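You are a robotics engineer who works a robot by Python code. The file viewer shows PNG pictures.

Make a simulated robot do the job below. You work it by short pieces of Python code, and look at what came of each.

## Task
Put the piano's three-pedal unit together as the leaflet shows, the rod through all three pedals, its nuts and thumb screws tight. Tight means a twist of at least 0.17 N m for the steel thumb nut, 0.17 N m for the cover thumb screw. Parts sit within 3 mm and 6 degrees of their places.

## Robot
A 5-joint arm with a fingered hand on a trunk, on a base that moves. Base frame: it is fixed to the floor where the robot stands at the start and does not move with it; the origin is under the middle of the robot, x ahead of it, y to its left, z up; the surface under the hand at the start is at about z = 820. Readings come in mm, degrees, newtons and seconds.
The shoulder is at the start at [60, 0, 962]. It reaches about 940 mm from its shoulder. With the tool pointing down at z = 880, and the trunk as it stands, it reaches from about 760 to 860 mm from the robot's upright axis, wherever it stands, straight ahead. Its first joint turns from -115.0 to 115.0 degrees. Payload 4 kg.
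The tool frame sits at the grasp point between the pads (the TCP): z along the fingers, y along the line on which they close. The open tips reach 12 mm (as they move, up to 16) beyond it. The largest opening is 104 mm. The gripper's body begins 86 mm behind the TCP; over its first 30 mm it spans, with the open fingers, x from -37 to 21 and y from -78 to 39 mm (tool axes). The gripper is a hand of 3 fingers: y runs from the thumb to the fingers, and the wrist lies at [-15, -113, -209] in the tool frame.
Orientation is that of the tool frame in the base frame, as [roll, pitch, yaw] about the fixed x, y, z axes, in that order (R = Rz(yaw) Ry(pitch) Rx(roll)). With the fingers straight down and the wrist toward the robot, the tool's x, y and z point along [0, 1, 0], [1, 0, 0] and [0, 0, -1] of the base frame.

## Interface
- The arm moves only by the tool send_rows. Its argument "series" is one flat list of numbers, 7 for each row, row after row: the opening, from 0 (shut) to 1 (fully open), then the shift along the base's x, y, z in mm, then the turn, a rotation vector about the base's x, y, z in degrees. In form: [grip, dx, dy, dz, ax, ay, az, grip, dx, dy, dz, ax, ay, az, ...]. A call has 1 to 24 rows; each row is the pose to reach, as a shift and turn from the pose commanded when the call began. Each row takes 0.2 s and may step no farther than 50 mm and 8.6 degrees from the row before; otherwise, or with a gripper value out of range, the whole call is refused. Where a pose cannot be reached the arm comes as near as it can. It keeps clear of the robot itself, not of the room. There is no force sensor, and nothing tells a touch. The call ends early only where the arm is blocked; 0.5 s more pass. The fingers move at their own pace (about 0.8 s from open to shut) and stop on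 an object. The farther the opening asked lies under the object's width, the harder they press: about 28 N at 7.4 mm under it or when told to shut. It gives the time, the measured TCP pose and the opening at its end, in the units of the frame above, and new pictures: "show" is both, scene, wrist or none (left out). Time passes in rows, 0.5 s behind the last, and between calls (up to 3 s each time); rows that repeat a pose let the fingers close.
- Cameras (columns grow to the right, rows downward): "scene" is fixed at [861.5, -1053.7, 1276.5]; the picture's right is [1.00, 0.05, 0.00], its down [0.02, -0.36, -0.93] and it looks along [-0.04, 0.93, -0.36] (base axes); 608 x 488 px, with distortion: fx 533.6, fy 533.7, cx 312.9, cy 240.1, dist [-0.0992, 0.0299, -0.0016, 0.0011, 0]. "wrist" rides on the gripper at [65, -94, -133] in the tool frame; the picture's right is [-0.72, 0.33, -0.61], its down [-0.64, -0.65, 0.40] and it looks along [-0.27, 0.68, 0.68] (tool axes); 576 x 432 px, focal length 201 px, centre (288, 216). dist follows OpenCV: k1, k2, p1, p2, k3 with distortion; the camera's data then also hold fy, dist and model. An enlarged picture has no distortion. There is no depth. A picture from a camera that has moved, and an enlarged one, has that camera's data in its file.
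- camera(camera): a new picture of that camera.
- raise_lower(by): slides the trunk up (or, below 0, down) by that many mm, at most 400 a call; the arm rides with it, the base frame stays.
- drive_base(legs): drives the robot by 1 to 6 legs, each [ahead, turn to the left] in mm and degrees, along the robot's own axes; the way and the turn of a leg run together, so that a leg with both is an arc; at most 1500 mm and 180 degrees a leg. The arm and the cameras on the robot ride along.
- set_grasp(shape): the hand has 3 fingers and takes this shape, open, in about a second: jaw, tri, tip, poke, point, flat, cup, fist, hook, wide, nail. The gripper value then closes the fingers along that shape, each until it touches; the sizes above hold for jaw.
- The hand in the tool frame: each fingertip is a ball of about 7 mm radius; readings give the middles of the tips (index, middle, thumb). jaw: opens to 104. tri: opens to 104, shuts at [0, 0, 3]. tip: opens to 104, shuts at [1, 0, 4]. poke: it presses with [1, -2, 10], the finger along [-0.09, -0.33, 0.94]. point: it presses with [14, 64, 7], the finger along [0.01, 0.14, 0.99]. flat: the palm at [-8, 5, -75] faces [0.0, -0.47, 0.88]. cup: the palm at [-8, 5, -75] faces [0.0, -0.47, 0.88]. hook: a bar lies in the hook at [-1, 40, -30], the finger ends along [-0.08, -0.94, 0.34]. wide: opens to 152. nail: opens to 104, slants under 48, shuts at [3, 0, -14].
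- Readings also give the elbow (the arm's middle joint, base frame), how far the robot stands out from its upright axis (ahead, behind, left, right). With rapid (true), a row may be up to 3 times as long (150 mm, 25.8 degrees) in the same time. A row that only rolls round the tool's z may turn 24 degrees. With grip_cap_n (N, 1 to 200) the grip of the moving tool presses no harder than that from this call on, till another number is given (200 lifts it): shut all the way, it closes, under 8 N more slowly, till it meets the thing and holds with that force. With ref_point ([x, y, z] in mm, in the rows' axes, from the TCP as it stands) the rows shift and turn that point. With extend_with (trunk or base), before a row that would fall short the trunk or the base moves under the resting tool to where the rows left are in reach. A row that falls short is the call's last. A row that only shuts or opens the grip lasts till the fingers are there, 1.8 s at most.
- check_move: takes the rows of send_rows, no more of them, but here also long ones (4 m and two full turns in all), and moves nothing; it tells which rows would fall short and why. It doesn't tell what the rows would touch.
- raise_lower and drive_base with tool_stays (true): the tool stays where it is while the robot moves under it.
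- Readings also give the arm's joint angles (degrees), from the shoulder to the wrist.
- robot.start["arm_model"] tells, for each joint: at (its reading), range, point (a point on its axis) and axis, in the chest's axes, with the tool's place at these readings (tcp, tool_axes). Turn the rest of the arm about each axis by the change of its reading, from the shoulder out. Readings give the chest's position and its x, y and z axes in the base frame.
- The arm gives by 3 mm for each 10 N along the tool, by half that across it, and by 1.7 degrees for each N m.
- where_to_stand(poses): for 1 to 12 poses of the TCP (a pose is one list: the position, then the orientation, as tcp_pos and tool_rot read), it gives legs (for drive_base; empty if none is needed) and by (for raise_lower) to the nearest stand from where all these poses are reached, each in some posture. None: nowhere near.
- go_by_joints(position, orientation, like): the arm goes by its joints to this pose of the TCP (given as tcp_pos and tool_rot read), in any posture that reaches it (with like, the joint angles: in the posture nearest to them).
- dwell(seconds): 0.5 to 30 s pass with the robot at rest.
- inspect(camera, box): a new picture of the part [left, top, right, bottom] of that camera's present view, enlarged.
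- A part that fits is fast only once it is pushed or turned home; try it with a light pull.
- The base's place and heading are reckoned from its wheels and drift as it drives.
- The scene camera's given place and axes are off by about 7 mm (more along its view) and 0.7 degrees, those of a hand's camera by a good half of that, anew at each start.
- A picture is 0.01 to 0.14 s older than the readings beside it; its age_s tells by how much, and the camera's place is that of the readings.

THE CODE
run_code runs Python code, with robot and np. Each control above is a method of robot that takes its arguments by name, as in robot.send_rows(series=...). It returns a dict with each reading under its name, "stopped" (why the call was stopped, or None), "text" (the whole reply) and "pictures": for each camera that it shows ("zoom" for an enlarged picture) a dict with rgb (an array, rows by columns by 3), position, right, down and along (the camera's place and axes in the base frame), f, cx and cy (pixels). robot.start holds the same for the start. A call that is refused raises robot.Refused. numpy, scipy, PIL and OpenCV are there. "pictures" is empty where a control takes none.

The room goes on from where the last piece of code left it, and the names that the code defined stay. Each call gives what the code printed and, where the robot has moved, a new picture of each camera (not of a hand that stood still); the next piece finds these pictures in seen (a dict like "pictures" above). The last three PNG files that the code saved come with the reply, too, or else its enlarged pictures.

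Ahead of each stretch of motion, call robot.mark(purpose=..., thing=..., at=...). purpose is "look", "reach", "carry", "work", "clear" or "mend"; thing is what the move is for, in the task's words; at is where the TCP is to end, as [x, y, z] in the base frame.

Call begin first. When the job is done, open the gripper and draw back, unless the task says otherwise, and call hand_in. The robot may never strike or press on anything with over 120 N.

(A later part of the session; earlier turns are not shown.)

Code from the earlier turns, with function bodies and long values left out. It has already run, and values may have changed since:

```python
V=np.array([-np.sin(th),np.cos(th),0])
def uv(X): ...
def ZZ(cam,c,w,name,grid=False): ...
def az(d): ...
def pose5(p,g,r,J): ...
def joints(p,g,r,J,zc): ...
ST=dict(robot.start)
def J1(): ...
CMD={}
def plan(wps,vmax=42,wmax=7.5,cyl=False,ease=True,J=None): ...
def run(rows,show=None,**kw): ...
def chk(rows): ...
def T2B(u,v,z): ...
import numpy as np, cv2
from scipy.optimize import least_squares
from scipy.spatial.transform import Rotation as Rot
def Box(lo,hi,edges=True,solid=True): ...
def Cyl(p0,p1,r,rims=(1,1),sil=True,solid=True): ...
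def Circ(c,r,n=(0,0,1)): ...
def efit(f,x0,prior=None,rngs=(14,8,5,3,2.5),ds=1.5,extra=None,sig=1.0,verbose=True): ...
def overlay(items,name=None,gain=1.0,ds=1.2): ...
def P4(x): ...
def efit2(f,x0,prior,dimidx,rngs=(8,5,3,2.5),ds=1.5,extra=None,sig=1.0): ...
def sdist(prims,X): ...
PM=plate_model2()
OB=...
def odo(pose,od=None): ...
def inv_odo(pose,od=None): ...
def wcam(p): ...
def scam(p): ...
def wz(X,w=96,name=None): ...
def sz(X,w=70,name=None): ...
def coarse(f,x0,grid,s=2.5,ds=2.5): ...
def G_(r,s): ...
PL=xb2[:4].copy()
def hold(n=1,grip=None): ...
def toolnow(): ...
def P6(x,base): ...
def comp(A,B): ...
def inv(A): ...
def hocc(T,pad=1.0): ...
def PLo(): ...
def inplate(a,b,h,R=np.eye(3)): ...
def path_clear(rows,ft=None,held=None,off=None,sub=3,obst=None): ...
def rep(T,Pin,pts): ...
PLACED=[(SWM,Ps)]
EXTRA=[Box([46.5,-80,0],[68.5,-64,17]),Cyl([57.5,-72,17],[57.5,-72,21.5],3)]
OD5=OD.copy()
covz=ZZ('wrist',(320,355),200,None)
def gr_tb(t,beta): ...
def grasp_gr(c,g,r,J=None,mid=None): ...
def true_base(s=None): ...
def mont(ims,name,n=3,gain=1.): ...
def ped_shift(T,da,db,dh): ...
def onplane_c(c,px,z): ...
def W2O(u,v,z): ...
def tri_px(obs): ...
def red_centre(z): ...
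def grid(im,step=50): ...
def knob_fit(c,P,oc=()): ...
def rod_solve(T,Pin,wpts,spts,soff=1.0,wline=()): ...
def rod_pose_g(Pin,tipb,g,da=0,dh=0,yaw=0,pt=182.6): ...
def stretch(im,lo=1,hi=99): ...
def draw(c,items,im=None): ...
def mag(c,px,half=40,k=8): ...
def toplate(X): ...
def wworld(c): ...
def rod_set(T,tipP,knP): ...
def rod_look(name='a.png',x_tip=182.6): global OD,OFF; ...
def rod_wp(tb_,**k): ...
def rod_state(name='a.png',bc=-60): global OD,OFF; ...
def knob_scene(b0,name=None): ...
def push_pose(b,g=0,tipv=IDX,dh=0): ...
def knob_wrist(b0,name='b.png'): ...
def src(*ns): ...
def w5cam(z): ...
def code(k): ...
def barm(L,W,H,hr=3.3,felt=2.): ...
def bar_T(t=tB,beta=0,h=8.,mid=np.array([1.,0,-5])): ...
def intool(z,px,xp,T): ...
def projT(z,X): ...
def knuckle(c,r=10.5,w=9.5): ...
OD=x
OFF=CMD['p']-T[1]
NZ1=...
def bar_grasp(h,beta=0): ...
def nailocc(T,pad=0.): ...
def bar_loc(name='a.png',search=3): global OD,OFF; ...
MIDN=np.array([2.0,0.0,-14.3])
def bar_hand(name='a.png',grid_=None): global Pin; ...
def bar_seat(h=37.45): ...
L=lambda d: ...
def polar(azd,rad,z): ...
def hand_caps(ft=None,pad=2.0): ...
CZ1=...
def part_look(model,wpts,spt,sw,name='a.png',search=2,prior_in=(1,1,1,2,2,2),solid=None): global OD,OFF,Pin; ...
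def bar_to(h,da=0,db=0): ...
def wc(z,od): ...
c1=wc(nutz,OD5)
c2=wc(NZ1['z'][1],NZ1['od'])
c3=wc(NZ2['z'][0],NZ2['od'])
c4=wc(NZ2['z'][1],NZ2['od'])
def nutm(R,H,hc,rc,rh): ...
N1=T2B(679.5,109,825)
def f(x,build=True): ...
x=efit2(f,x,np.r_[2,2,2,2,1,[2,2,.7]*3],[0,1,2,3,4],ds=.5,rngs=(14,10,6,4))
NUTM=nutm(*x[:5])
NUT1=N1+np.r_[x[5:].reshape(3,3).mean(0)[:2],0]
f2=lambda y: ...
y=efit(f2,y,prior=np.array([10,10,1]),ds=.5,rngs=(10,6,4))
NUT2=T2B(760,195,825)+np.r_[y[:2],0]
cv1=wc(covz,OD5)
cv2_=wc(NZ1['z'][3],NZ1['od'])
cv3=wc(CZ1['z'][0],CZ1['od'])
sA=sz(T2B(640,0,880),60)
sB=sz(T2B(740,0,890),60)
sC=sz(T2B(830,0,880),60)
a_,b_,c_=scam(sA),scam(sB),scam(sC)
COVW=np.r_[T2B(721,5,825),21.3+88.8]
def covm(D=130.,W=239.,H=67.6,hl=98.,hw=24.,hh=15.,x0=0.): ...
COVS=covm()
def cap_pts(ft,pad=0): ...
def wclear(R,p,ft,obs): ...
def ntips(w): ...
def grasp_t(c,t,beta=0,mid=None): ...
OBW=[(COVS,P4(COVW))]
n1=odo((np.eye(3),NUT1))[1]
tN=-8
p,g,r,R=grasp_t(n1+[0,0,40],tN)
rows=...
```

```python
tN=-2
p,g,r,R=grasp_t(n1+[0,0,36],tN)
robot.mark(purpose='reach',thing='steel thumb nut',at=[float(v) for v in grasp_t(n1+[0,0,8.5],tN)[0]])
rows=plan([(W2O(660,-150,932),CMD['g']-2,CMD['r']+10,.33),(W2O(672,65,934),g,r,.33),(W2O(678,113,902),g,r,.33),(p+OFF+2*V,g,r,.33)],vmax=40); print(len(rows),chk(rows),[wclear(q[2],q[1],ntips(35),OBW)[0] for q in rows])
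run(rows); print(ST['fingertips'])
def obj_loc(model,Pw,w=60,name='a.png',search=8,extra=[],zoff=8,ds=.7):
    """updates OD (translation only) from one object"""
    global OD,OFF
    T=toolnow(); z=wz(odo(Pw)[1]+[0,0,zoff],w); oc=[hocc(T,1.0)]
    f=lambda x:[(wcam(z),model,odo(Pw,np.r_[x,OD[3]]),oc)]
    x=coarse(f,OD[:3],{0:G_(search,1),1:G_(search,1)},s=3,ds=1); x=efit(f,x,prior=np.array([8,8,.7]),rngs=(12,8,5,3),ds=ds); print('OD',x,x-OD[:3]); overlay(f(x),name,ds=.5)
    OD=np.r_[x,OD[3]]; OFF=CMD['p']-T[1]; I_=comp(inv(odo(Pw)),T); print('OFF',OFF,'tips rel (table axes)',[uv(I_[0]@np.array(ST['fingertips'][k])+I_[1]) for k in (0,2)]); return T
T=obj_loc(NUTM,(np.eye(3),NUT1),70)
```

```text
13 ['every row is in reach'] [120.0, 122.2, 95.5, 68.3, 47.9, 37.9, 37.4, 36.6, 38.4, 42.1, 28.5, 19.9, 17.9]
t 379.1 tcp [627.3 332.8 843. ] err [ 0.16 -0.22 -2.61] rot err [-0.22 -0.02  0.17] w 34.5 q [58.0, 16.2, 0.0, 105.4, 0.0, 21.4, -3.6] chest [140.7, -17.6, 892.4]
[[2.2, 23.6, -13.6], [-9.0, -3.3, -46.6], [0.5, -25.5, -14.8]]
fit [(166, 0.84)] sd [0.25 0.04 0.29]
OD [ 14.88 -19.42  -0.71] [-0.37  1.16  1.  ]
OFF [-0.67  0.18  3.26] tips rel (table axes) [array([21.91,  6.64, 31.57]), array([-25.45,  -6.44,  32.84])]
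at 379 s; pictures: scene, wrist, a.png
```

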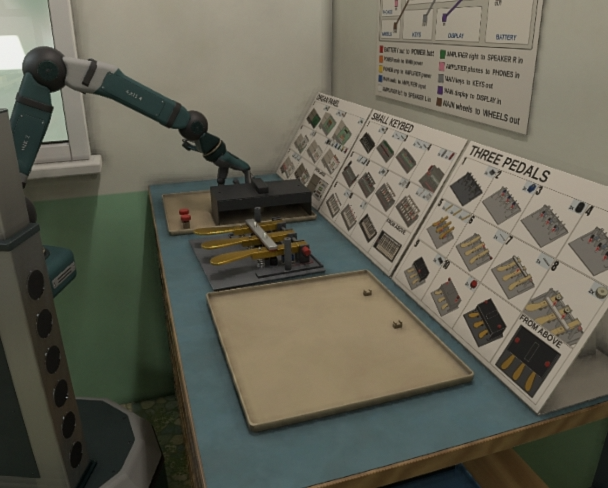

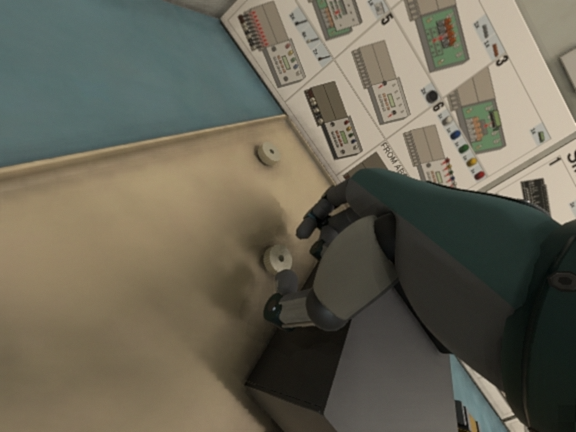

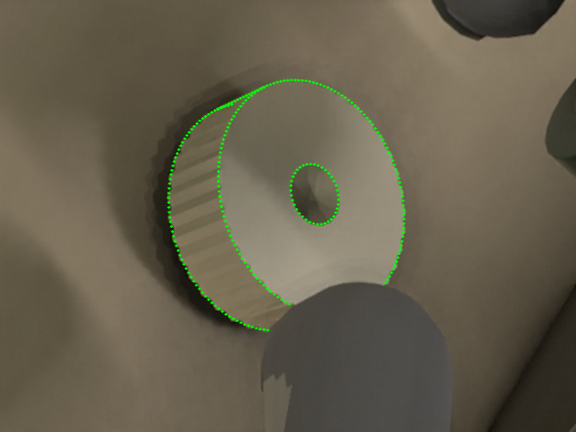

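```python
zN2=wz(odo((np.eye(3),NUT2))[1]+[0,0,8],50); f2=lambda y:[(wcam(zN2),NUTM,odo((np.eye(3),NUT2+y)),[])]
y=coarse(f2,np.zeros(3),{0:G_(8,1),1:G_(8,1)},s=3,ds=.7); y=efit(f2,y,prior=np.array([10,10,.5]),ds=.5,rngs=(10,6,4)); print(y); NUT2=NUT2+np.r_[y[:2],0]
CZ2=dict(od=OD.copy(),T=T,z=[ZZ('wrist',(300,372),150,None),ZZ('wrist',(420,372),150,None)])
n1=odo((np.eye(3),NUT1))[1]; p,g,r,R=grasp_t(n1+[0,0,8.5],tN,mid=np.array([1.6,-0.6,-14.3])); p=p+OFF; print(p); p[2]=819.3
rows=plan([(p+[0,0,12],g,r,.33),(p,g,r,.33)],vmax=9); run(rows); print(ST['fingertips'])
T=obj_loc(NUTM,(np.eye(3),NUT1),70,search=3)
```

```text
fit [(232, 0.77)] sd [0.32 0.21 0.29]
[-0.98 -1.41  0.63]
[628.64 333.14 821.81]
t 380.4 tcp [627.3 332.8 819.3] err [-1.34 -0.34  0.  ] rot err [-0.08 -0.05  0.15] w 34.5 q [58.0, 18.2, 0.0, 107.0, 0.0, 17.8, -3.6] chest [140.6, -17.7, 892.4]
[[2.2, 23.6, -13.6], [-9.0, -3.3, -46.6], [0.5, -25.5, -14.8]]
fit [(183, 1.08)] sd [0.22 0.04 0.23]
OD [ 13.78 -19.45   0.02] [-1.09 -0.03  0.74]
OFF [ 0.45 -0.3   1.43] tips rel (table axes) [array([23.54,  6.69,  6.33]), array([-23.84,  -6.3 ,   7.64])]
at 380 s; pictures: scene, wrist, a.png
```

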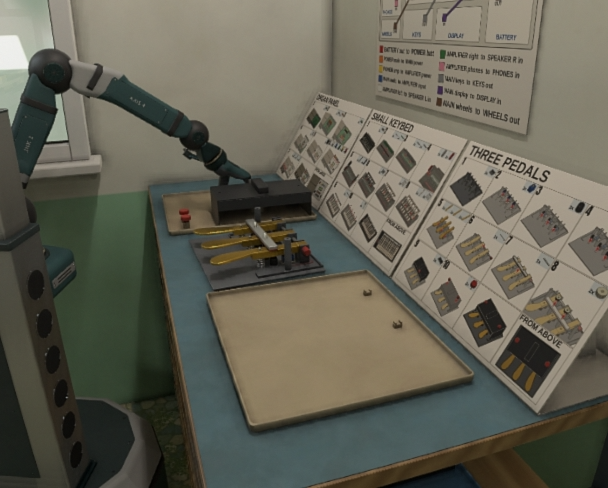

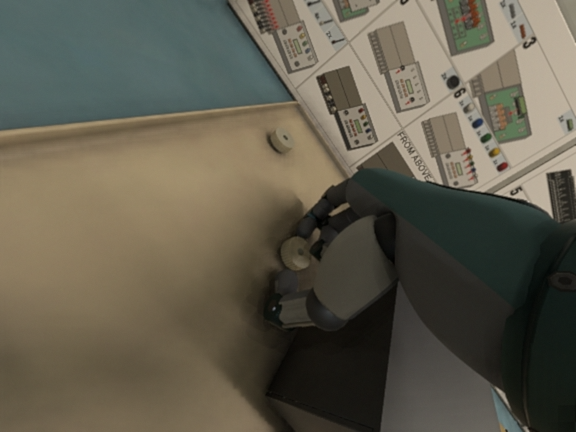

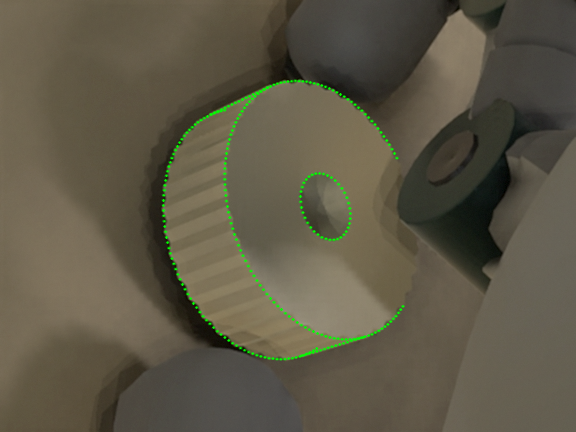

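```python
run(hold(1,0),grip_cap_n=6); print(ST['fingertips'],ST['width'])
T=obj_loc(NUTM,(np.eye(3),NUT1),70,search=3)
Pin=comp(inv(T),odo((np.eye(3),NUT1)))
robot.mark(purpose='carry',thing='steel thumb nut',at=[float(v) for v in inplate(22.5,-36,50)[1]])
rows=plan([(CMD['p']+[0,0,36]+2*V,g,r,0)],vmax=10); run(rows); print(ST['fingertips'],ST['width'])
def nut_hand(name='b.png',model=None,zoff=8,w=64):
    global Pin
    model=model or NUTM
    T=toolnow(); H=comp(T,Pin); z=wz(H[1]+H[0]@[0,0,zoff],w); f=lambda x:[(wcam(z),model,comp(T,P6(np.r_[x,0],Pin)),[hocc(T,.5)])]
    x=coarse(f,np.zeros(5),{0:G_(2,.5),1:G_(2,.5)},s=3,ds=1); x=efit(f,x,prior=np.array([.7,.7,.7,5,5]),rngs=(10,6,4,3),ds=.5); print('in hand',x); overlay(f(x),name,ds=.5); Pin=P6(np.r_[x,0],Pin)
    H=comp(T,Pin); print('axis in tool',Pin[0][:,2],'tilt world',np.degrees(np.arcsin(uv(H[0][:,2])[:2])),'origin in tool',Pin[1]); return T
T=nut_hand()
```

```text
t 381.9 tcp [627.2 332.7 819.8] err [-1.44 -0.44  0.5 ] rot err [-0.08 -0.05  0.15] w 17.0 q [58.0, 18.1, 0.0, 107.0, 0.0, 17.8, -3.6] chest [140.6, -17.7, 892.4]
[[3.5, 15.2, -13.7], [-8.9, -4.1, -52.5], [1.5, -17.6, -14.7]] 17.0
fit [(147, 1.0)] sd [0.27 0.04 0.27]
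OD [ 11.66 -19.99   0.39] [-2.13 -0.54  0.37]
OFF [ 0.51 -0.21  0.9 ] tips rel (table axes) [array([17.17,  5.76,  6.56]), array([-14.29,  -3.75,   7.65])]
t 383.3 tcp [626.8 335.7 855.7] err [-1.12  0.7   0.4 ] rot err [ 0.   -0.    0.04] w 16.3 q [57.6, 15.4, 0.0, 104.3, 0.0, 23.2, -3.4] chest [140.6, -17.6, 892.4]
[[3.5, 15.2, -13.7], [-9.2, -2.6, -58.9], [1.5, -17.6, -14.7]] 16.3
fit [(185, 0.82)] sd [0.28 0.06 0.23 0.34 0.32]
in hand [ 0.22  0.38 -0.51  0.43  1.5 ]
axis in tool [-0.06  0.02 -1.  ] tilt world [ 1.22 -1.15] origin in tool [ 2.33 -2.43 -6.57]
at 383 s; pictures: scene, wrist, a.png, b.png
```

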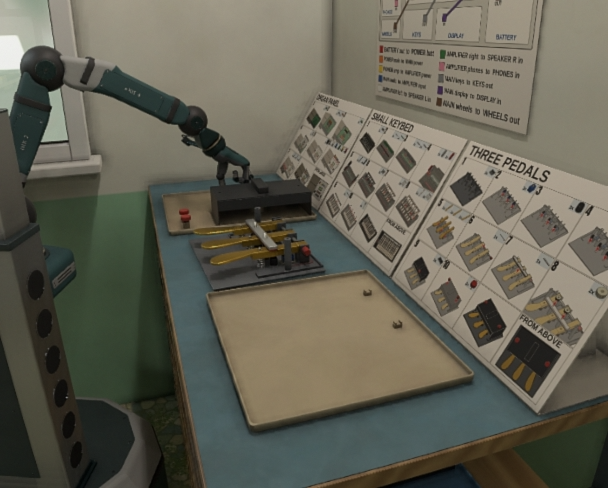

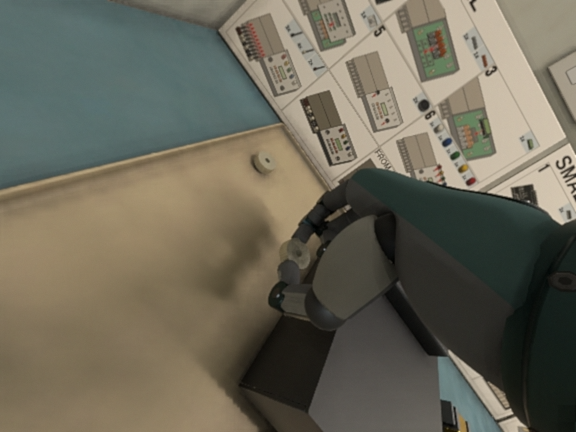

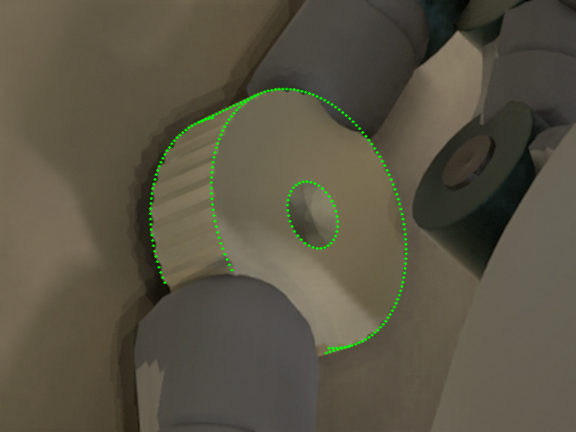

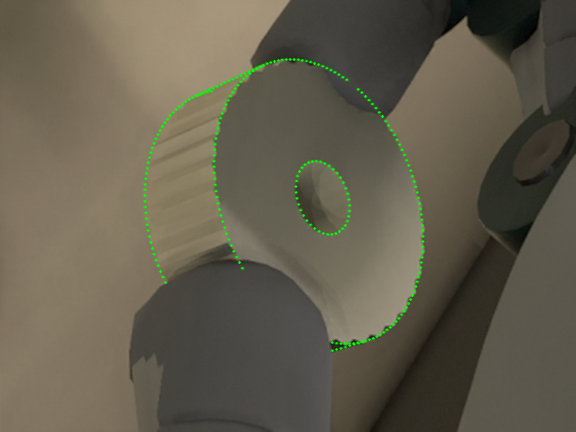

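```python
def nut_to(b,h,a=22.5,w=(1,1,0)):
    P=inplate(a,b,h); X=P[1]
    def pr(x):
        p=X.copy()
        for k in range(4): R,phi=pose5(p,x[0],x[1],J1()); p=X-R@Pin[1]
        return p,R
    s=least_squares(lambda x:(pr(x)[1]@Pin[0])[:2,2]*57.3,[CMD['g'],CMD['r']]); return pr(s.x)[0]+OFF,s.x[0],s.x[1]
OD=np.array([14.4,-19.6,-1.0,-2.28]); OFF=np.array([0,0,.5])
w3=nut_to(36,75); w4=nut_to(36,62); print(w4,CMD['g'],CMD['r']); g,r=w4[1:]
rows=plan([(W2O(677,112,905),CMD['g'],CMD['r'],0),(W2O(672,62,934),g,r,0),(W2O(662,-110,932),g,r,0),(w3[0]+[0,0,8],g,r,0),w4+(0,)],vmax=32); print(len(rows),chk(rows),[wclear(q[2],q[1],ntips(18),OBW)[0] for q in rows],path_clear(rows[-6:]))
run(rows); print(ST['fingertips'],ST['width'])
T=part_look(NUTM,[((22.5,36,62),70),((30,55,45),170)],(22.5,36,58),32,search=3,prior_in=(1.5,1.5,1.5,3,3,.1)); rep(T,Pin,[(0,0,0),(0,0,13)]); print(Pin[1])
```

```text
(array([715.48,  15.79, 883.2 ]), np.float64(38.09211943475), np.float64(-5.438896892256328)) 37.04629308667744 -3.320906901944369
15 ['every row is in reach'] [21.9, 36.5, 43.4, 41.9, 40.2, 40.5, 40.4, 41.8, 52.8, 69.9, 89.9, 111.8, 134.1, 124.4, 113.5] 48/c30 40/c30 39/c30 39/c30 21/c6 10/c6
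t 386.8 tcp [715.2  16.1 882.5] err [-0.28  0.31 -0.7 ] rot err [-0.15 -0.03 -0.05] w 16.3 q [91.4, 14.5, 0.0, 101.1, 0.0, 26.4, -5.5] chest [140.7, -17.7, 892.4]
[[3.5, 15.2, -13.7], [-9.2, -2.6, -58.9], [1.6, -16.5, -15.3]] 16.3
fit [(92, 0.7), (505, 0.42), (67, 0.84), (74, 0.42), (79, 0.74), (86, 0.32)] sd [0.15 0.05 0.12 0.04 0.15 0.07 0.12 0.32 0.31 0.1  0.06 0.08]
OD [ 13.35 -20.96  -1.53  -2.42] [-1.05 -1.36 -0.53 -0.14] in hand [ 1.59  0.03 -1.28 -0.16 -0.61  0.  ] scene [-0.09 -0.03]
OFF [0.06 1.01 1.32]
part in plate [array([23.98, 34.7 , 60.44]), array([23.96, 34.81, 73.44])] rpy [ -0.17  -0.48 -56.12]
[ 1.53 -1.13 -5.22]
at 387 s; pictures: scene, wrist, a.png
```

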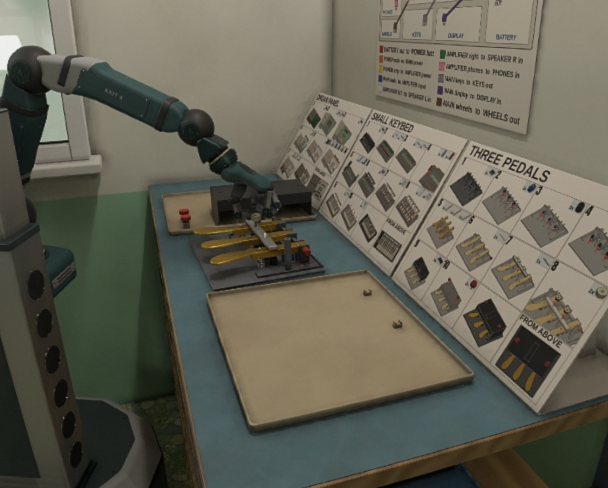

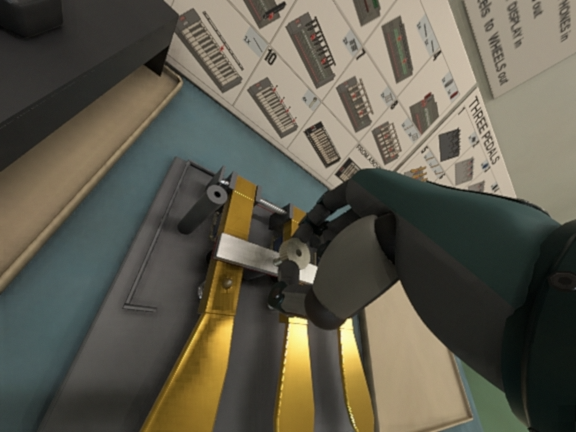

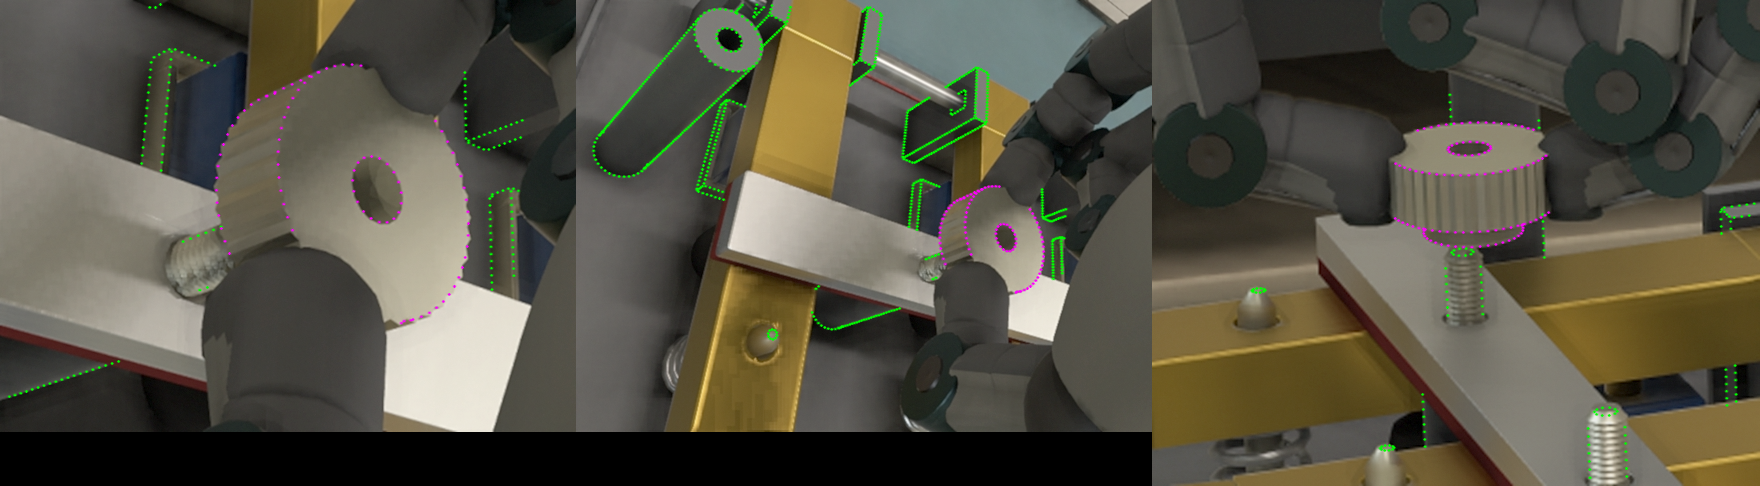

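```python
CZ3=dict(od=OD.copy(),T=T,z=[ZZ('wrist',(60,45),120,None),ZZ('wrist',(135,50),120,None),ZZ('wrist',(140,300),60,None),ZZ('wrist',(185,172),60,None)])
g,r=CMD['g'],CMD['r']
rows=plan([(ped_shift(None,-1.5,1.3,-1.8),g,r,0),(ped_shift(None,-1.5,1.3,-6.4),g,r,0)],vmax=1.6,ease=False); print(len(rows)); run(rows)
def nut_look(b,h,name='a.png',search=2,pr=(.7,.7,1,3,3,.1)):
    T=part_look(NUTM,[((22.5,b,h+4),70),((30,b+19,45),170)],(22.5,b,h+2),32,search=search,prior_in=pr,name=name); rep(T,Pin,[(0,0,0),(0,0,13)]); print('in tool',Pin[1],ST['fingertips'],ST['width']); return T
T=nut_look(36,54)
```

```text
5
t 388.1 tcp [715.3  15.9 877.6] err [ 1.7  -0.54  0.8 ] rot err [ 0.05 -0.03 -0.11] w 16.3 q [91.3, 14.7, 0.0, 101.9, 0.0, 25.4, -5.4] chest [140.7, -17.7, 892.4]
fit [(72, 0.44), (461, 0.36), (69, 1.07), (74, 0.34), (67, 0.82), (88, 0.44)] sd [0.18 0.05 0.1  0.05 0.14 0.08 0.11 0.33 0.32 0.1  0.06 0.08]
OD [ 13.32 -21.27  -1.35  -2.31] [-0.03 -0.31  0.18  0.12] in hand [ 0.1  -0.02 -0.13  0.09 -0.05 -0.  ] scene [-0.17  0.01]
OFF [-0.12  1.26  0.56]
part in plate [array([23.15, 35.84, 54.49]), array([23.09, 35.97, 67.49])] rpy [ -0.11  -0.6  -56.16]
in tool [ 1.46 -1.05 -5.09] [[3.5, 15.2, -13.7], [-9.2, -2.6, -58.9], [1.6, -16.5, -15.3]] 16.3
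at 388 s; pictures: scene, wrist, a.png
```

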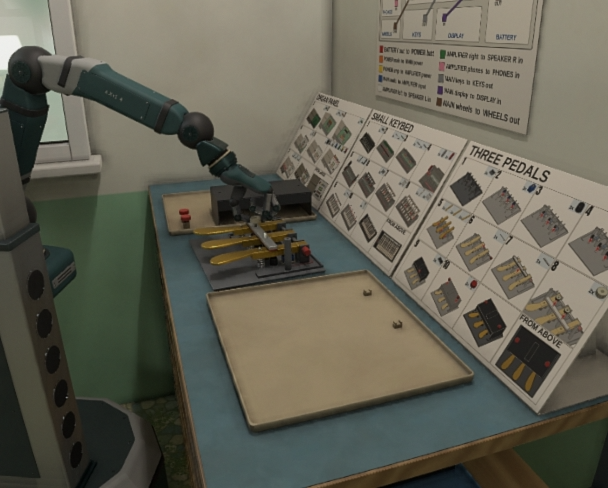

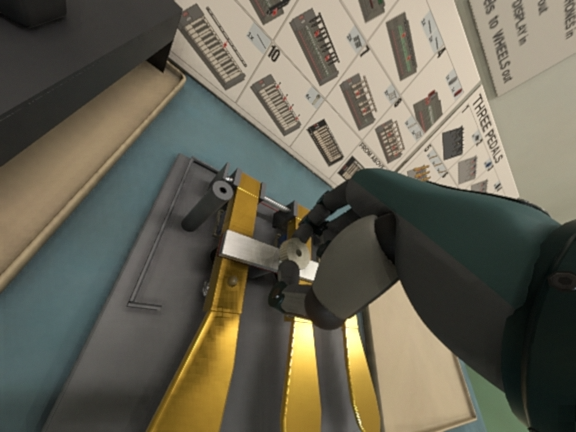

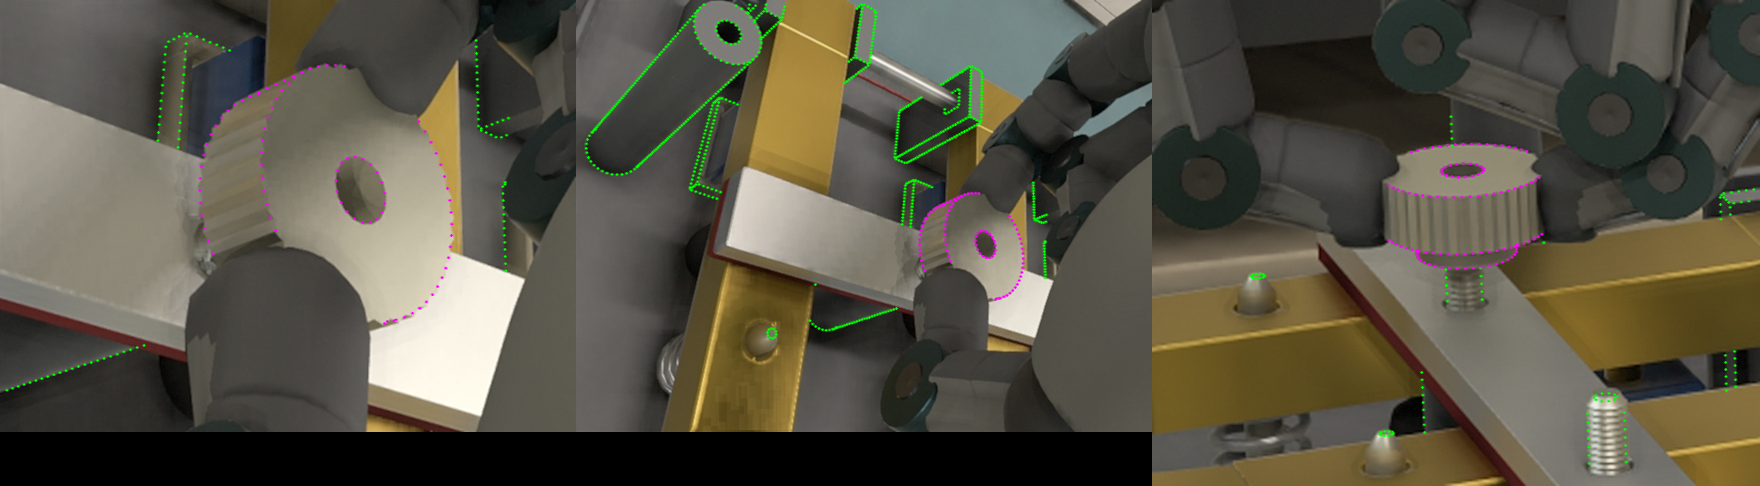

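```python
rows=plan([(ped_shift(None,-0.6,0.1,-3.5),g,r,0)],vmax=1.3,ease=False); print(len(rows)); run(rows)
T=nut_look(36,51)
```

```text
3
t 389.2 tcp [713.7  16.2 873.8] err [ 0.69 -0.11  0.5 ] rot err [ 0.05  0.07 -0.1 ] w 16.2 q [91.3, 14.8, 0.0, 102.4, 0.0, 24.9, -5.4] chest [140.8, -17.8, 892.4]
fit [(57, 0.24), (430, 0.38), (67, 0.92), (74, 0.41), (62, 0.87), (90, 0.38)] sd [0.21 0.06 0.11 0.06 0.14 0.08 0.12 0.33 0.31 0.1  0.07 0.08]
OD [ 12.56 -19.71  -0.55  -2.3 ] [-0.76  1.55  0.8   0.  ] in hand [ 0.03 -0.32 -0.01 -0.39  0.23  0.  ] scene [-0.11 -0.1 ]
OFF [ 0.57 -0.79 -0.08]
part in plate [array([22.56, 36.16, 50.83]), array([22.6 , 36.28, 63.83])] rpy [ -0.46  -0.35 -56.16]
in tool [ 1.18 -1.21 -5.07] [[3.5, 15.2, -13.7], [-9.2, -2.6, -58.9], [1.6, -16.5, -15.3]] 16.2
at 389 s; pictures: scene, wrist, a.png
```

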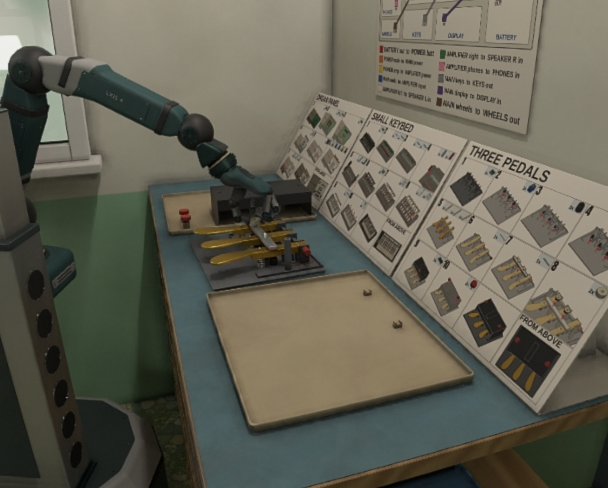

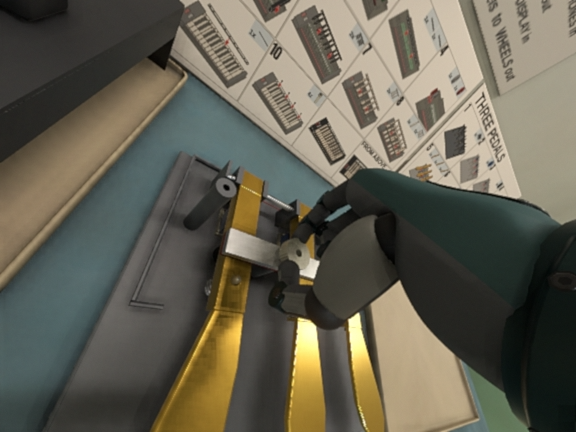

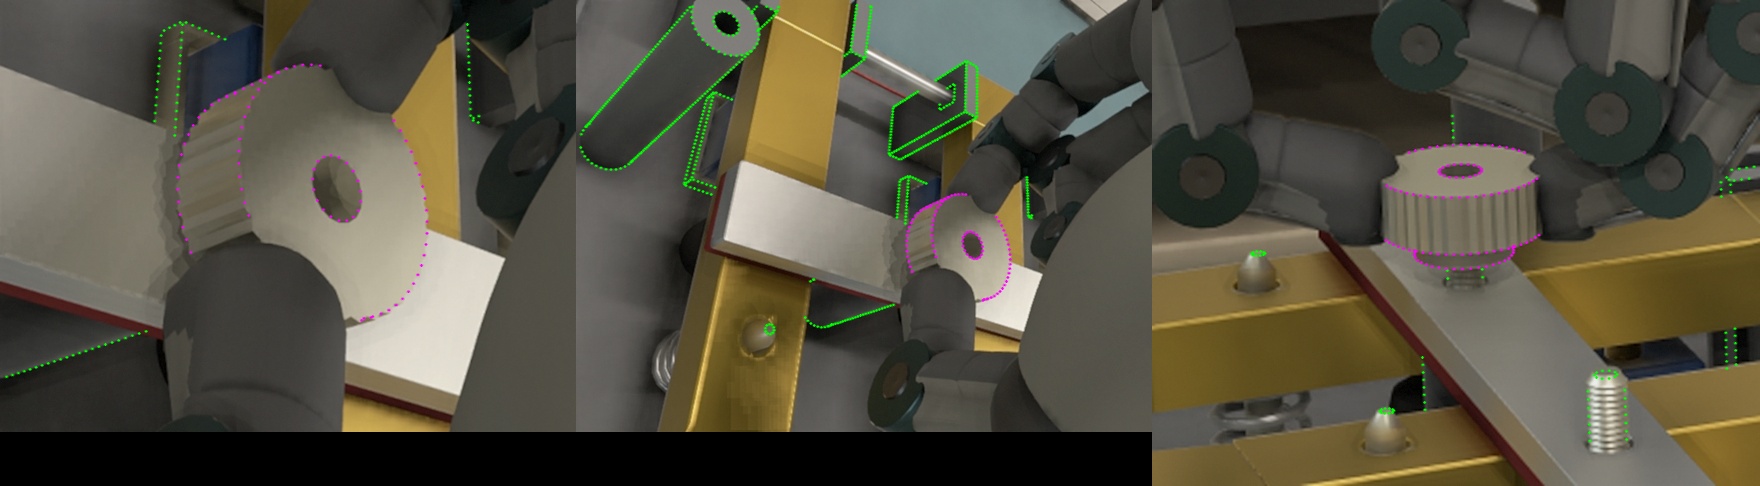

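```python
rows=plan([(ped_shift(None,0,0,-3.6),g,r,0)],vmax=1.3,ease=False); print(len(rows)); run(rows)
T=nut_look(36,48)
```

```text
3
t 390.0 tcp [713.3  17.6 872.4] err [0.29 1.29 2.7 ] rot err [ 0.15 -0.13 -0.1 ] w 17.2 q [91.2, 14.8, 0.0, 102.7, 0.0, 24.4, -5.3] chest [140.6, -17.9, 892.5]
fit [(56, 0.43), (418, 0.4), (72, 0.91), (79, 0.3), (58, 0.87), (93, 0.29)] sd [0.23 0.06 0.12 0.06 0.14 0.07 0.12 0.3  0.28 0.1  0.07 0.08]
OD [ 13.73 -20.49  -1.41  -2.28] [ 1.17 -0.78 -0.86  0.02] in hand [ 0.39  0.27  1.12  0.55  0.57 -0.  ] scene [-0.12 -0.08]
OFF [-0.16  0.1  -1.34]
part in plate [array([22.62, 36.04, 50.46]), array([22.6 , 35.97, 63.46])] rpy [  0.23   0.19 -56.19]
in tool [ 1.13 -0.72 -6.18] [[3.6, 15.8, -12.6], [-9.2, -2.6, -58.9], [1.6, -16.5, -15.3]] 17.2
at 390 s; pictures: scene, wrist, a.png
```

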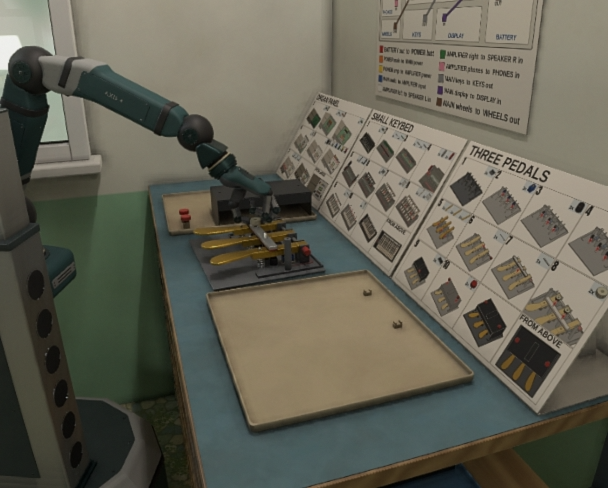

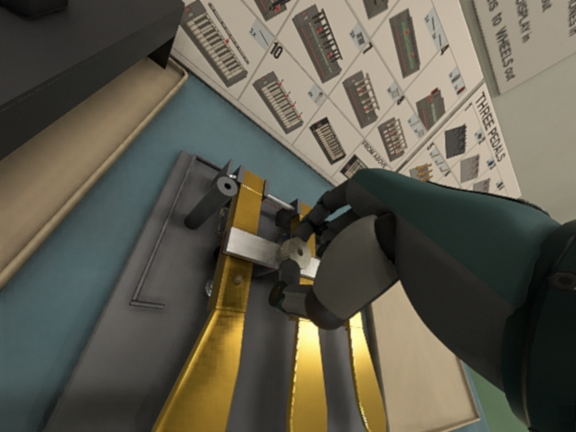

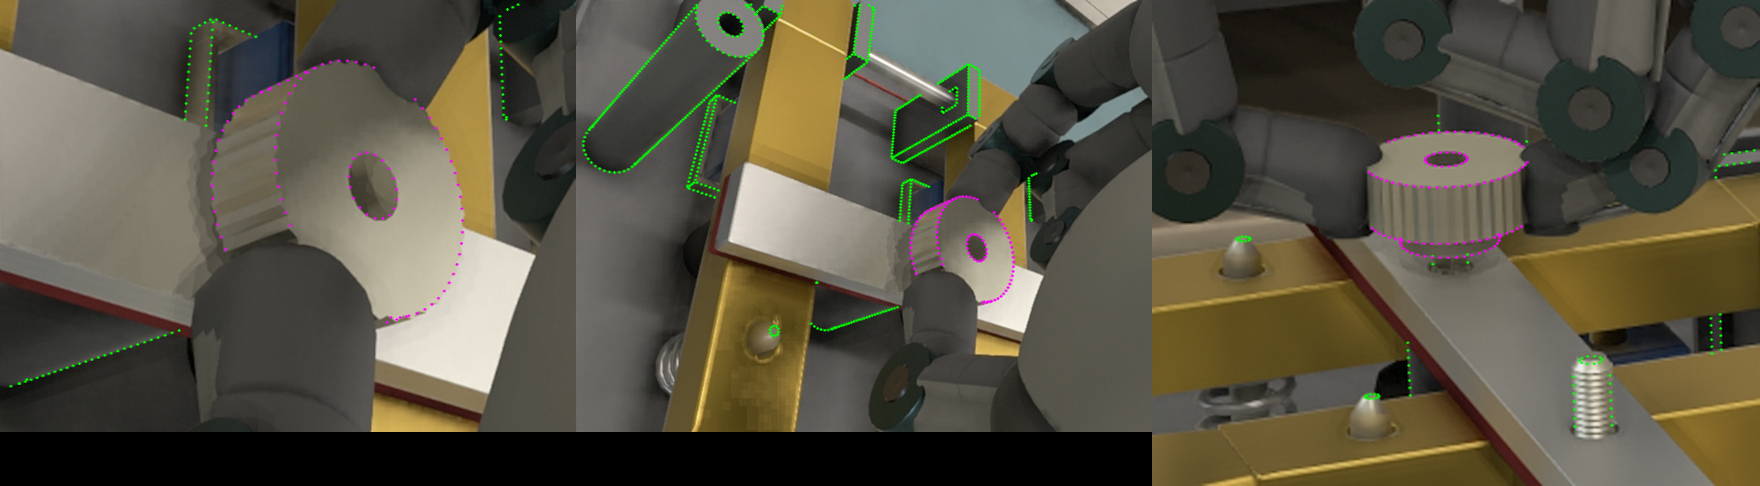

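```python
MIDS=np.array([1.8,-0.6,-14.3])
print('t',np.degrees(np.arcsin(CMD['R'][2,0])),'beta',-np.degrees(np.arcsin(CMD['R'][2,1])))
print([ (q['k'],) for q in OB+EXTRA].__len__(),[(np.round(q['lo']).tolist(),np.round(q['hi']).tolist()) for q in EXTRA if q['k']=='box'])
cP=CMD['p']+CMD['R']@MIDS; print('pivot in plate',inv(PLo())[0]@(cP-OFF)+inv(PLo())[1])
OBP=[(OB+EXTRA,P4(PL)),(COVS,P4(COVW))]
for dz in (2.2,-2.0):
  for t in (-50,-45,-40,-30,0,30,40,45,50):
    p,g_,r_,R=grasp_t(cP+[0,0,dz]-OFF,t,mid=MIDS); print(dz,t,'yaw',round(az(R[:,1])-24.26-OD[3]),wclear(R,p,ntips(18),OBP),wclear(R,p,ntips(33),OBP),np.round(joints(p,g_,r_,J1(),892.4)),round(g_),round(r_))
```

```text
t -3.352281030569436 beta -0.9650047310893012
143 [([46.0, -80.0, 0.0], [68.0, -64.0, 17.0]), ([46.0, -8.0, 0.0], [68.0, 8.0, 17.0]), ([46.0, 64.0, 0.0], [68.0, 80.0, 17.0]), ([-20.0, 61.0, 23.0], [100.0, 83.0, 37.0]), ([-30.0, 60.0, 30.0], [-20.0, 84.0, 37.0]), ([-40.0, 59.0, 30.0], [-30.0, 87.0, 37.0]), ([-50.0, 59.0, 30.0], [-40.0, 90.0, 37.0]), ([-60.0, 59.0, 30.0], [-50.0, 93.0, 37.0]), ([-70.0, 59.0, 30.0], [-60.0, 96.0, 37.0]), ([-80.0, 60.0, 30.0], [-70.0, 98.0, 37.0]), ([-90.0, 61.0, 30.0], [-80.0, 100.0, 37.0]), ([-100.0, 64.0, 30.0], [-90.0, 100.0, 37.0]), ([-110.0, 69.0, 30.0], [-100.0, 97.0, 37.0]), ([-20.0, -83.0, 23.0], [100.0, -61.0, 37.0]), ([-30.0, -84.0, 30.0], [-20.0, -60.0, 37.0]), ([-40.0, -87.0, 30.0], [-30.0, -59.0, 37.0]), ([-50.0, -90.0, 30.0], [-40.0, -59.0, 37.0]), ([-60.0, -93.0, 30.0], [-50.0, -59.0, 37.0]), ([-70.0, -96.0, 30.0], [-60.0, -59.0, 37.0]), ([-80.0, -98.0, 30.0], [-70.0, -60.0, 37.0]), ([-90.0, -100.0, 30.0], [-80.0, -61.0, 37.0]), ([-100.0, -100.0, 30.0], [-90.0, -64.0, 37.0]), ([-110.0, -97.0, 30.0], [-100.0, -69.0, 37.0]), ([-20.0, -11.0, 23.0], [100.0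, 11.0, 37.0]), ([-30.0, -12.0, 30.0], [-20.0, 12.0, 37.0]), ([-40.0, -14.0, 30.0], [-30.0, 14.0, 37.0]), ([-50.0, -16.0, 30.0], [-40.0, 16.0, 37.0]), ([-60.0, -17.0, 30.0], [-50.0, 17.0, 37.0]), ([-70.0, -18.0, 30.0], [-60.0, 18.0, 37.0]), ([-80.0, -20.0, 30.0], [-70.0, 20.0, 37.0]), ([-90.0, -20.0, 30.0], [-80.0, 20.0, 37.0]), ([-100.0, -18.0, 30.0], [-90.0, 18.0, 37.0]), ([-110.0, -14.0, 30.0], [-100.0, 14.0, 37.0]), ([14.0, -88.0, 38.0], [32.0, 88.0, 46.0])]
pivot in plate [23.03 37.12 58.53]
2.2 -50 yaw 23 (5.3, 6) (11.4, 6) [ -1.  10. 120.  -8. 414.] 59 -63
2.2 -45 yaw 20 (5.4, 6) (11.7, 6) [ -1.  10. 117.  -3. 426.] 56 -59
2.2 -40 yaw 17 (5.4, 6) (11.9, 6) [ -1.  10. 114.   3. 439.] 52 -54
2.2 -30 yaw 10 (5.6, 6) (12.4, 6) [ -2.  12. 109.  13. 463.] 46 -44
2.2 0 yaw -26 (6.3, 6) (11.2, 6) [ -4.  15. 102.  26. 494.] 37 0
2.2 30 yaw -61 (6.6, 0) (7.4, 6) [ -5.  11. 114.   9. 441.] 46 44
2.2 40 yaw -68 (6.5, 0) (7.1, 0) [ -6.  10. 119.  -1. 415.] 52 54
2.2 45 yaw -71 (6.2, 3) (6.2, 3) [ -6.  10. 122.  -7. 402.] 56 59
2.2 50 yaw -73 (4.5, 3) (4.5, 3) [ -6.  10. 124. -13. 390.] 59 63
-2.0 -50 yaw 23 (4.1, 6) (8.4, 6) [ -1.  10. 120.  -9. 412.] 59 -63
-2.0 -45 yaw 20 (4.2, 6) (8.7, 6) [ -1.  10. 117.  -3. 425.] 56 -59
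-2.0 -40 yaw 17 (4.4, 6) (9.0, 6) [ -1.  11. 115.   2. 438.] 52 -54
-2.0 -30 yaw 10 (4.6, 6) (9.5, 6) [ -2.  12. 110.  12. 461.] 46 -44
-2.0 0 yaw -26 (4.1, 6) (8.0, 6) [ -4.  15. 102.  25. 493.] 37 0
-2.0 30 yaw -61 (2.8, 0) (3.2, 6) [ -5.  11. 114.   8. 439.] 46 44
-2.0 40 yaw -68 (2.8, 0) (2.9, 0) [ -6.  10. 120.  -2. 414.] 52 54
-2.0 45 yaw -71 (2.0, 3) (2.0, 3) [ -6.  10. 122.  -8. 401.] 56 59
-2.0 50 yaw -73 (0.4, 3) (0.4, 3) [ -6.  10. 125. -14. 389.] 59 63
at 390 s; pictures: none, as the robot has not moved
```

```python
robot.mark(purpose='work',thing='steel thumb nut',at=[float(v) for v in CMD['p']])
def lean_rows(c0,c1,t0,t1,grip,beta0=0,beta1=0,step=8.0,mid=None,ease=True):
    mid=MIDS if mid is None else mid
    ts=np.linspace(0,1,101); Q=[grasp_t(c0+s*(c1-c0),t0+s*(t1-t0),beta0+s*(beta1-beta0),mid) for s in ts]
    cum=np.r_[0,np.cumsum([np.degrees(Rot.from_matrix(Q[i+1][3]@Q[i][3].T).magnitude()) for i in range(100)])]
    n=int(np.ceil(cum[-1]/step+(0.9 if ease else 0))); w=np.ones(n)
    if ease and n>2: w[0]=.6; w[-1]=.5
    out=[]
    for k,ci in enumerate(np.cumsum(w)/w.sum()*cum[-1]):
        s=np.interp(ci,cum,ts); p,g_,r_,R=grasp_t(c0+s*(c1-c0),t0+s*(t1-t0),beta0+s*(beta1-beta0),mid); out.append((grip,p,R,g_,r_))
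    return out
cP1=cP+[0,0,0.9]
rows=lean_rows(cP,cP1,-3.35,40,0,-0.97,-0.97,step=7); print(len(rows),chk(rows)); run(rows); print(ST['fingertips'],ST['width'])
def nut_scene(b,h0,name='a.png',a=22.5,model=None,tilt=2,sw=26,zoff=7):
    model=model or NUTM
    T=toolnow(); Ps=comp(P4(PL),(np.eye(3),np.array([a,b,h0]))); c=scam(sz(Ps[1]+[0,0,zoff],sw)); hc=(hand_caps(None,.5),inv_odo(T))
    def f(x):
        ds_=c['R'][:,0]*x[5]+c['R'][:,1]*x[6]; sh=lambda P:(P[0],P[1]+ds_); Pn=sh(P6(np.r_[x[:5],0],Ps))
        return [(c,model,Pn,[hc])]
    x=coarse(f,np.zeros(7),{2:G_(2.5,.5)},s=2,ds=.7); x=efit(f,x,prior=np.array([.5,.02,3,tilt,tilt,.01,.01]),rngs=(8,5,3),ds=.4,verbose=False); print('nut a,b,h',np.round([a+x[0],b+x[1],h0+x[2]],2),'tilt',x[3:5])
    if name: overlay(f(x),name,ds=.5)
    return h0+x[2]
h=nut_scene(36,50.4)
```

```text
10 ['every row is in reach']
t 392.4 tcp [719.   23.4 873.3] err [ 0.72 -0.43  0.64] rot err [-0.05  0.23  0.02] w 16.5 q [93.1, 10.0, 0.0, 119.5, 0.0, -2.3, 53.4] chest [140.6, -17.5, 892.4]
[[2.5, 15.4, -13.0], [-9.2, -2.6, -58.9], [1.6, -16.5, -15.3]] 16.5
nut a,b,h [22.02 36.   48.71] tilt [ 0.29 -0.15]
at 392 s; pictures: scene, wrist, a.png
```

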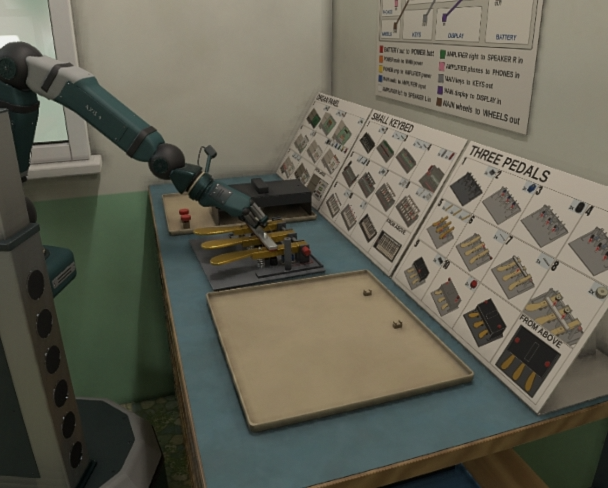

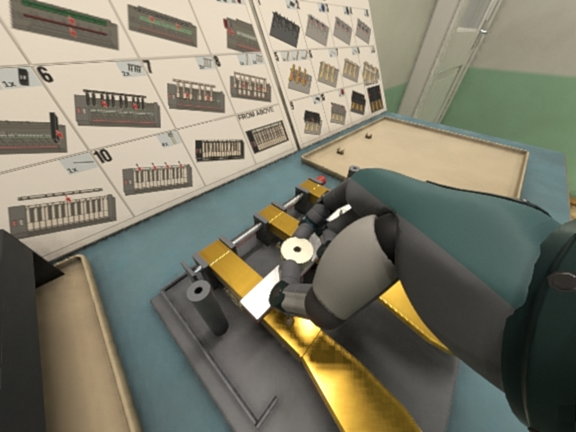

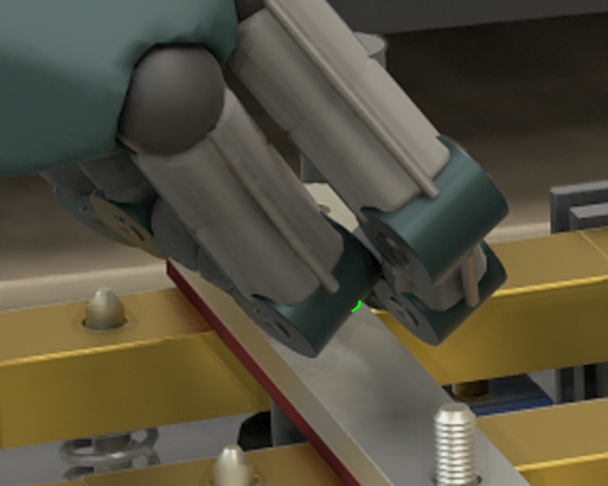

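```python
def nut_wrist(b,h0,name='b.png',a=22.5,model=None,zoff=9,w=64,search=2):
    global OD,OFF
    model=model or NUTM
    T=toolnow(); z=wz(inplate(a,b,h0+zoff)[1],w); zp=wz(inplate(30,b+15,40)[1],200)
    def f(x):
        od=x[:4]; Pn=comp(odo(P4(PL),od),P6(np.r_[x[4:9],0],(np.eye(3),np.array([a,b,h0])))); oc=[hocc(T,1.0)]
        return [(wcam(zp),PM,odo(P4(PL),od),oc+[(model,Pn)]+[(pm,odo(pp,od)) for pm,pp in PLACED]),(wcam(z),model,Pn,oc)]
    x=np.r_[OD,np.zeros(5)]; x=coarse(lambda x:f(x)[:1],x,{0:G_(search,1),1:G_(search,1),2:G_(1,1)},s=2.5); x=coarse(lambda x:f(x)[1:],x,{6:G_(2,.5)},s=2.5,ds=1)
    x=efit(f,x,prior=np.r_[5,5,2,1,.15,.15,2,3,3],rngs=(8,5,3,2.5),ds=1.,verbose=False); OD=x[:4]; OFF=CMD['p']-T[1]; overlay(f(x),name,ds=.8)
    I_=comp(inv(PLo()),T); print('wrist: nut h',round(h0+x[6],2),'tilt',x[7:9],'OD',OD,'OFF',OFF,'pivot',I_[0]@MIDS+I_[1]); return T
T=nut_wrist(36,50.3)
rows=hold(1,.33)+lean_rows(cP1,cP1,40,0,.33,-.97,-.97,step=8.3); print(len(rows),chk(rows)); run(rows); print(ST['fingertips'],ST['width'])
h=nut_scene(36,50.3); T=nut_wrist(36,h,'c.png')
```

```text
wrist: nut h 50.44 tilt [ 0.1  -0.77] OD [ 14.18 -21.59  -0.16  -2.18] OFF [-1.08  1.44 -1.33] pivot [23.76 36.7  58.19]
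9 ['every row is in reach']
t 395.3 tcp [712.6  17.8 871.1] err [-0.25  0.72  0.63] rot err [-0.22 -0.22  0.37] w 34.9 q [91.6, 14.6, 0.0, 103.3, 0.0, 23.9, -0.2] chest [140.7, -17.7, 892.4]
[[2.1, 24.5, -14.2], [-8.6, -3.1, -47.4], [1.2, -24.4, -14.6]] 34.9
nut a,b,h [22.36 36.   50.42] tilt [0.1 0.4]
wrist: nut h 50.44 tilt [-0.04 -0.45] OD [ 14.66 -19.35  -0.97  -2.11] OFF [-0.09 -1.05  0.55] pivot [22.63 37.51 57.08]
at 395 s; pictures: scene, wrist, b.png, a.png, c.png
```

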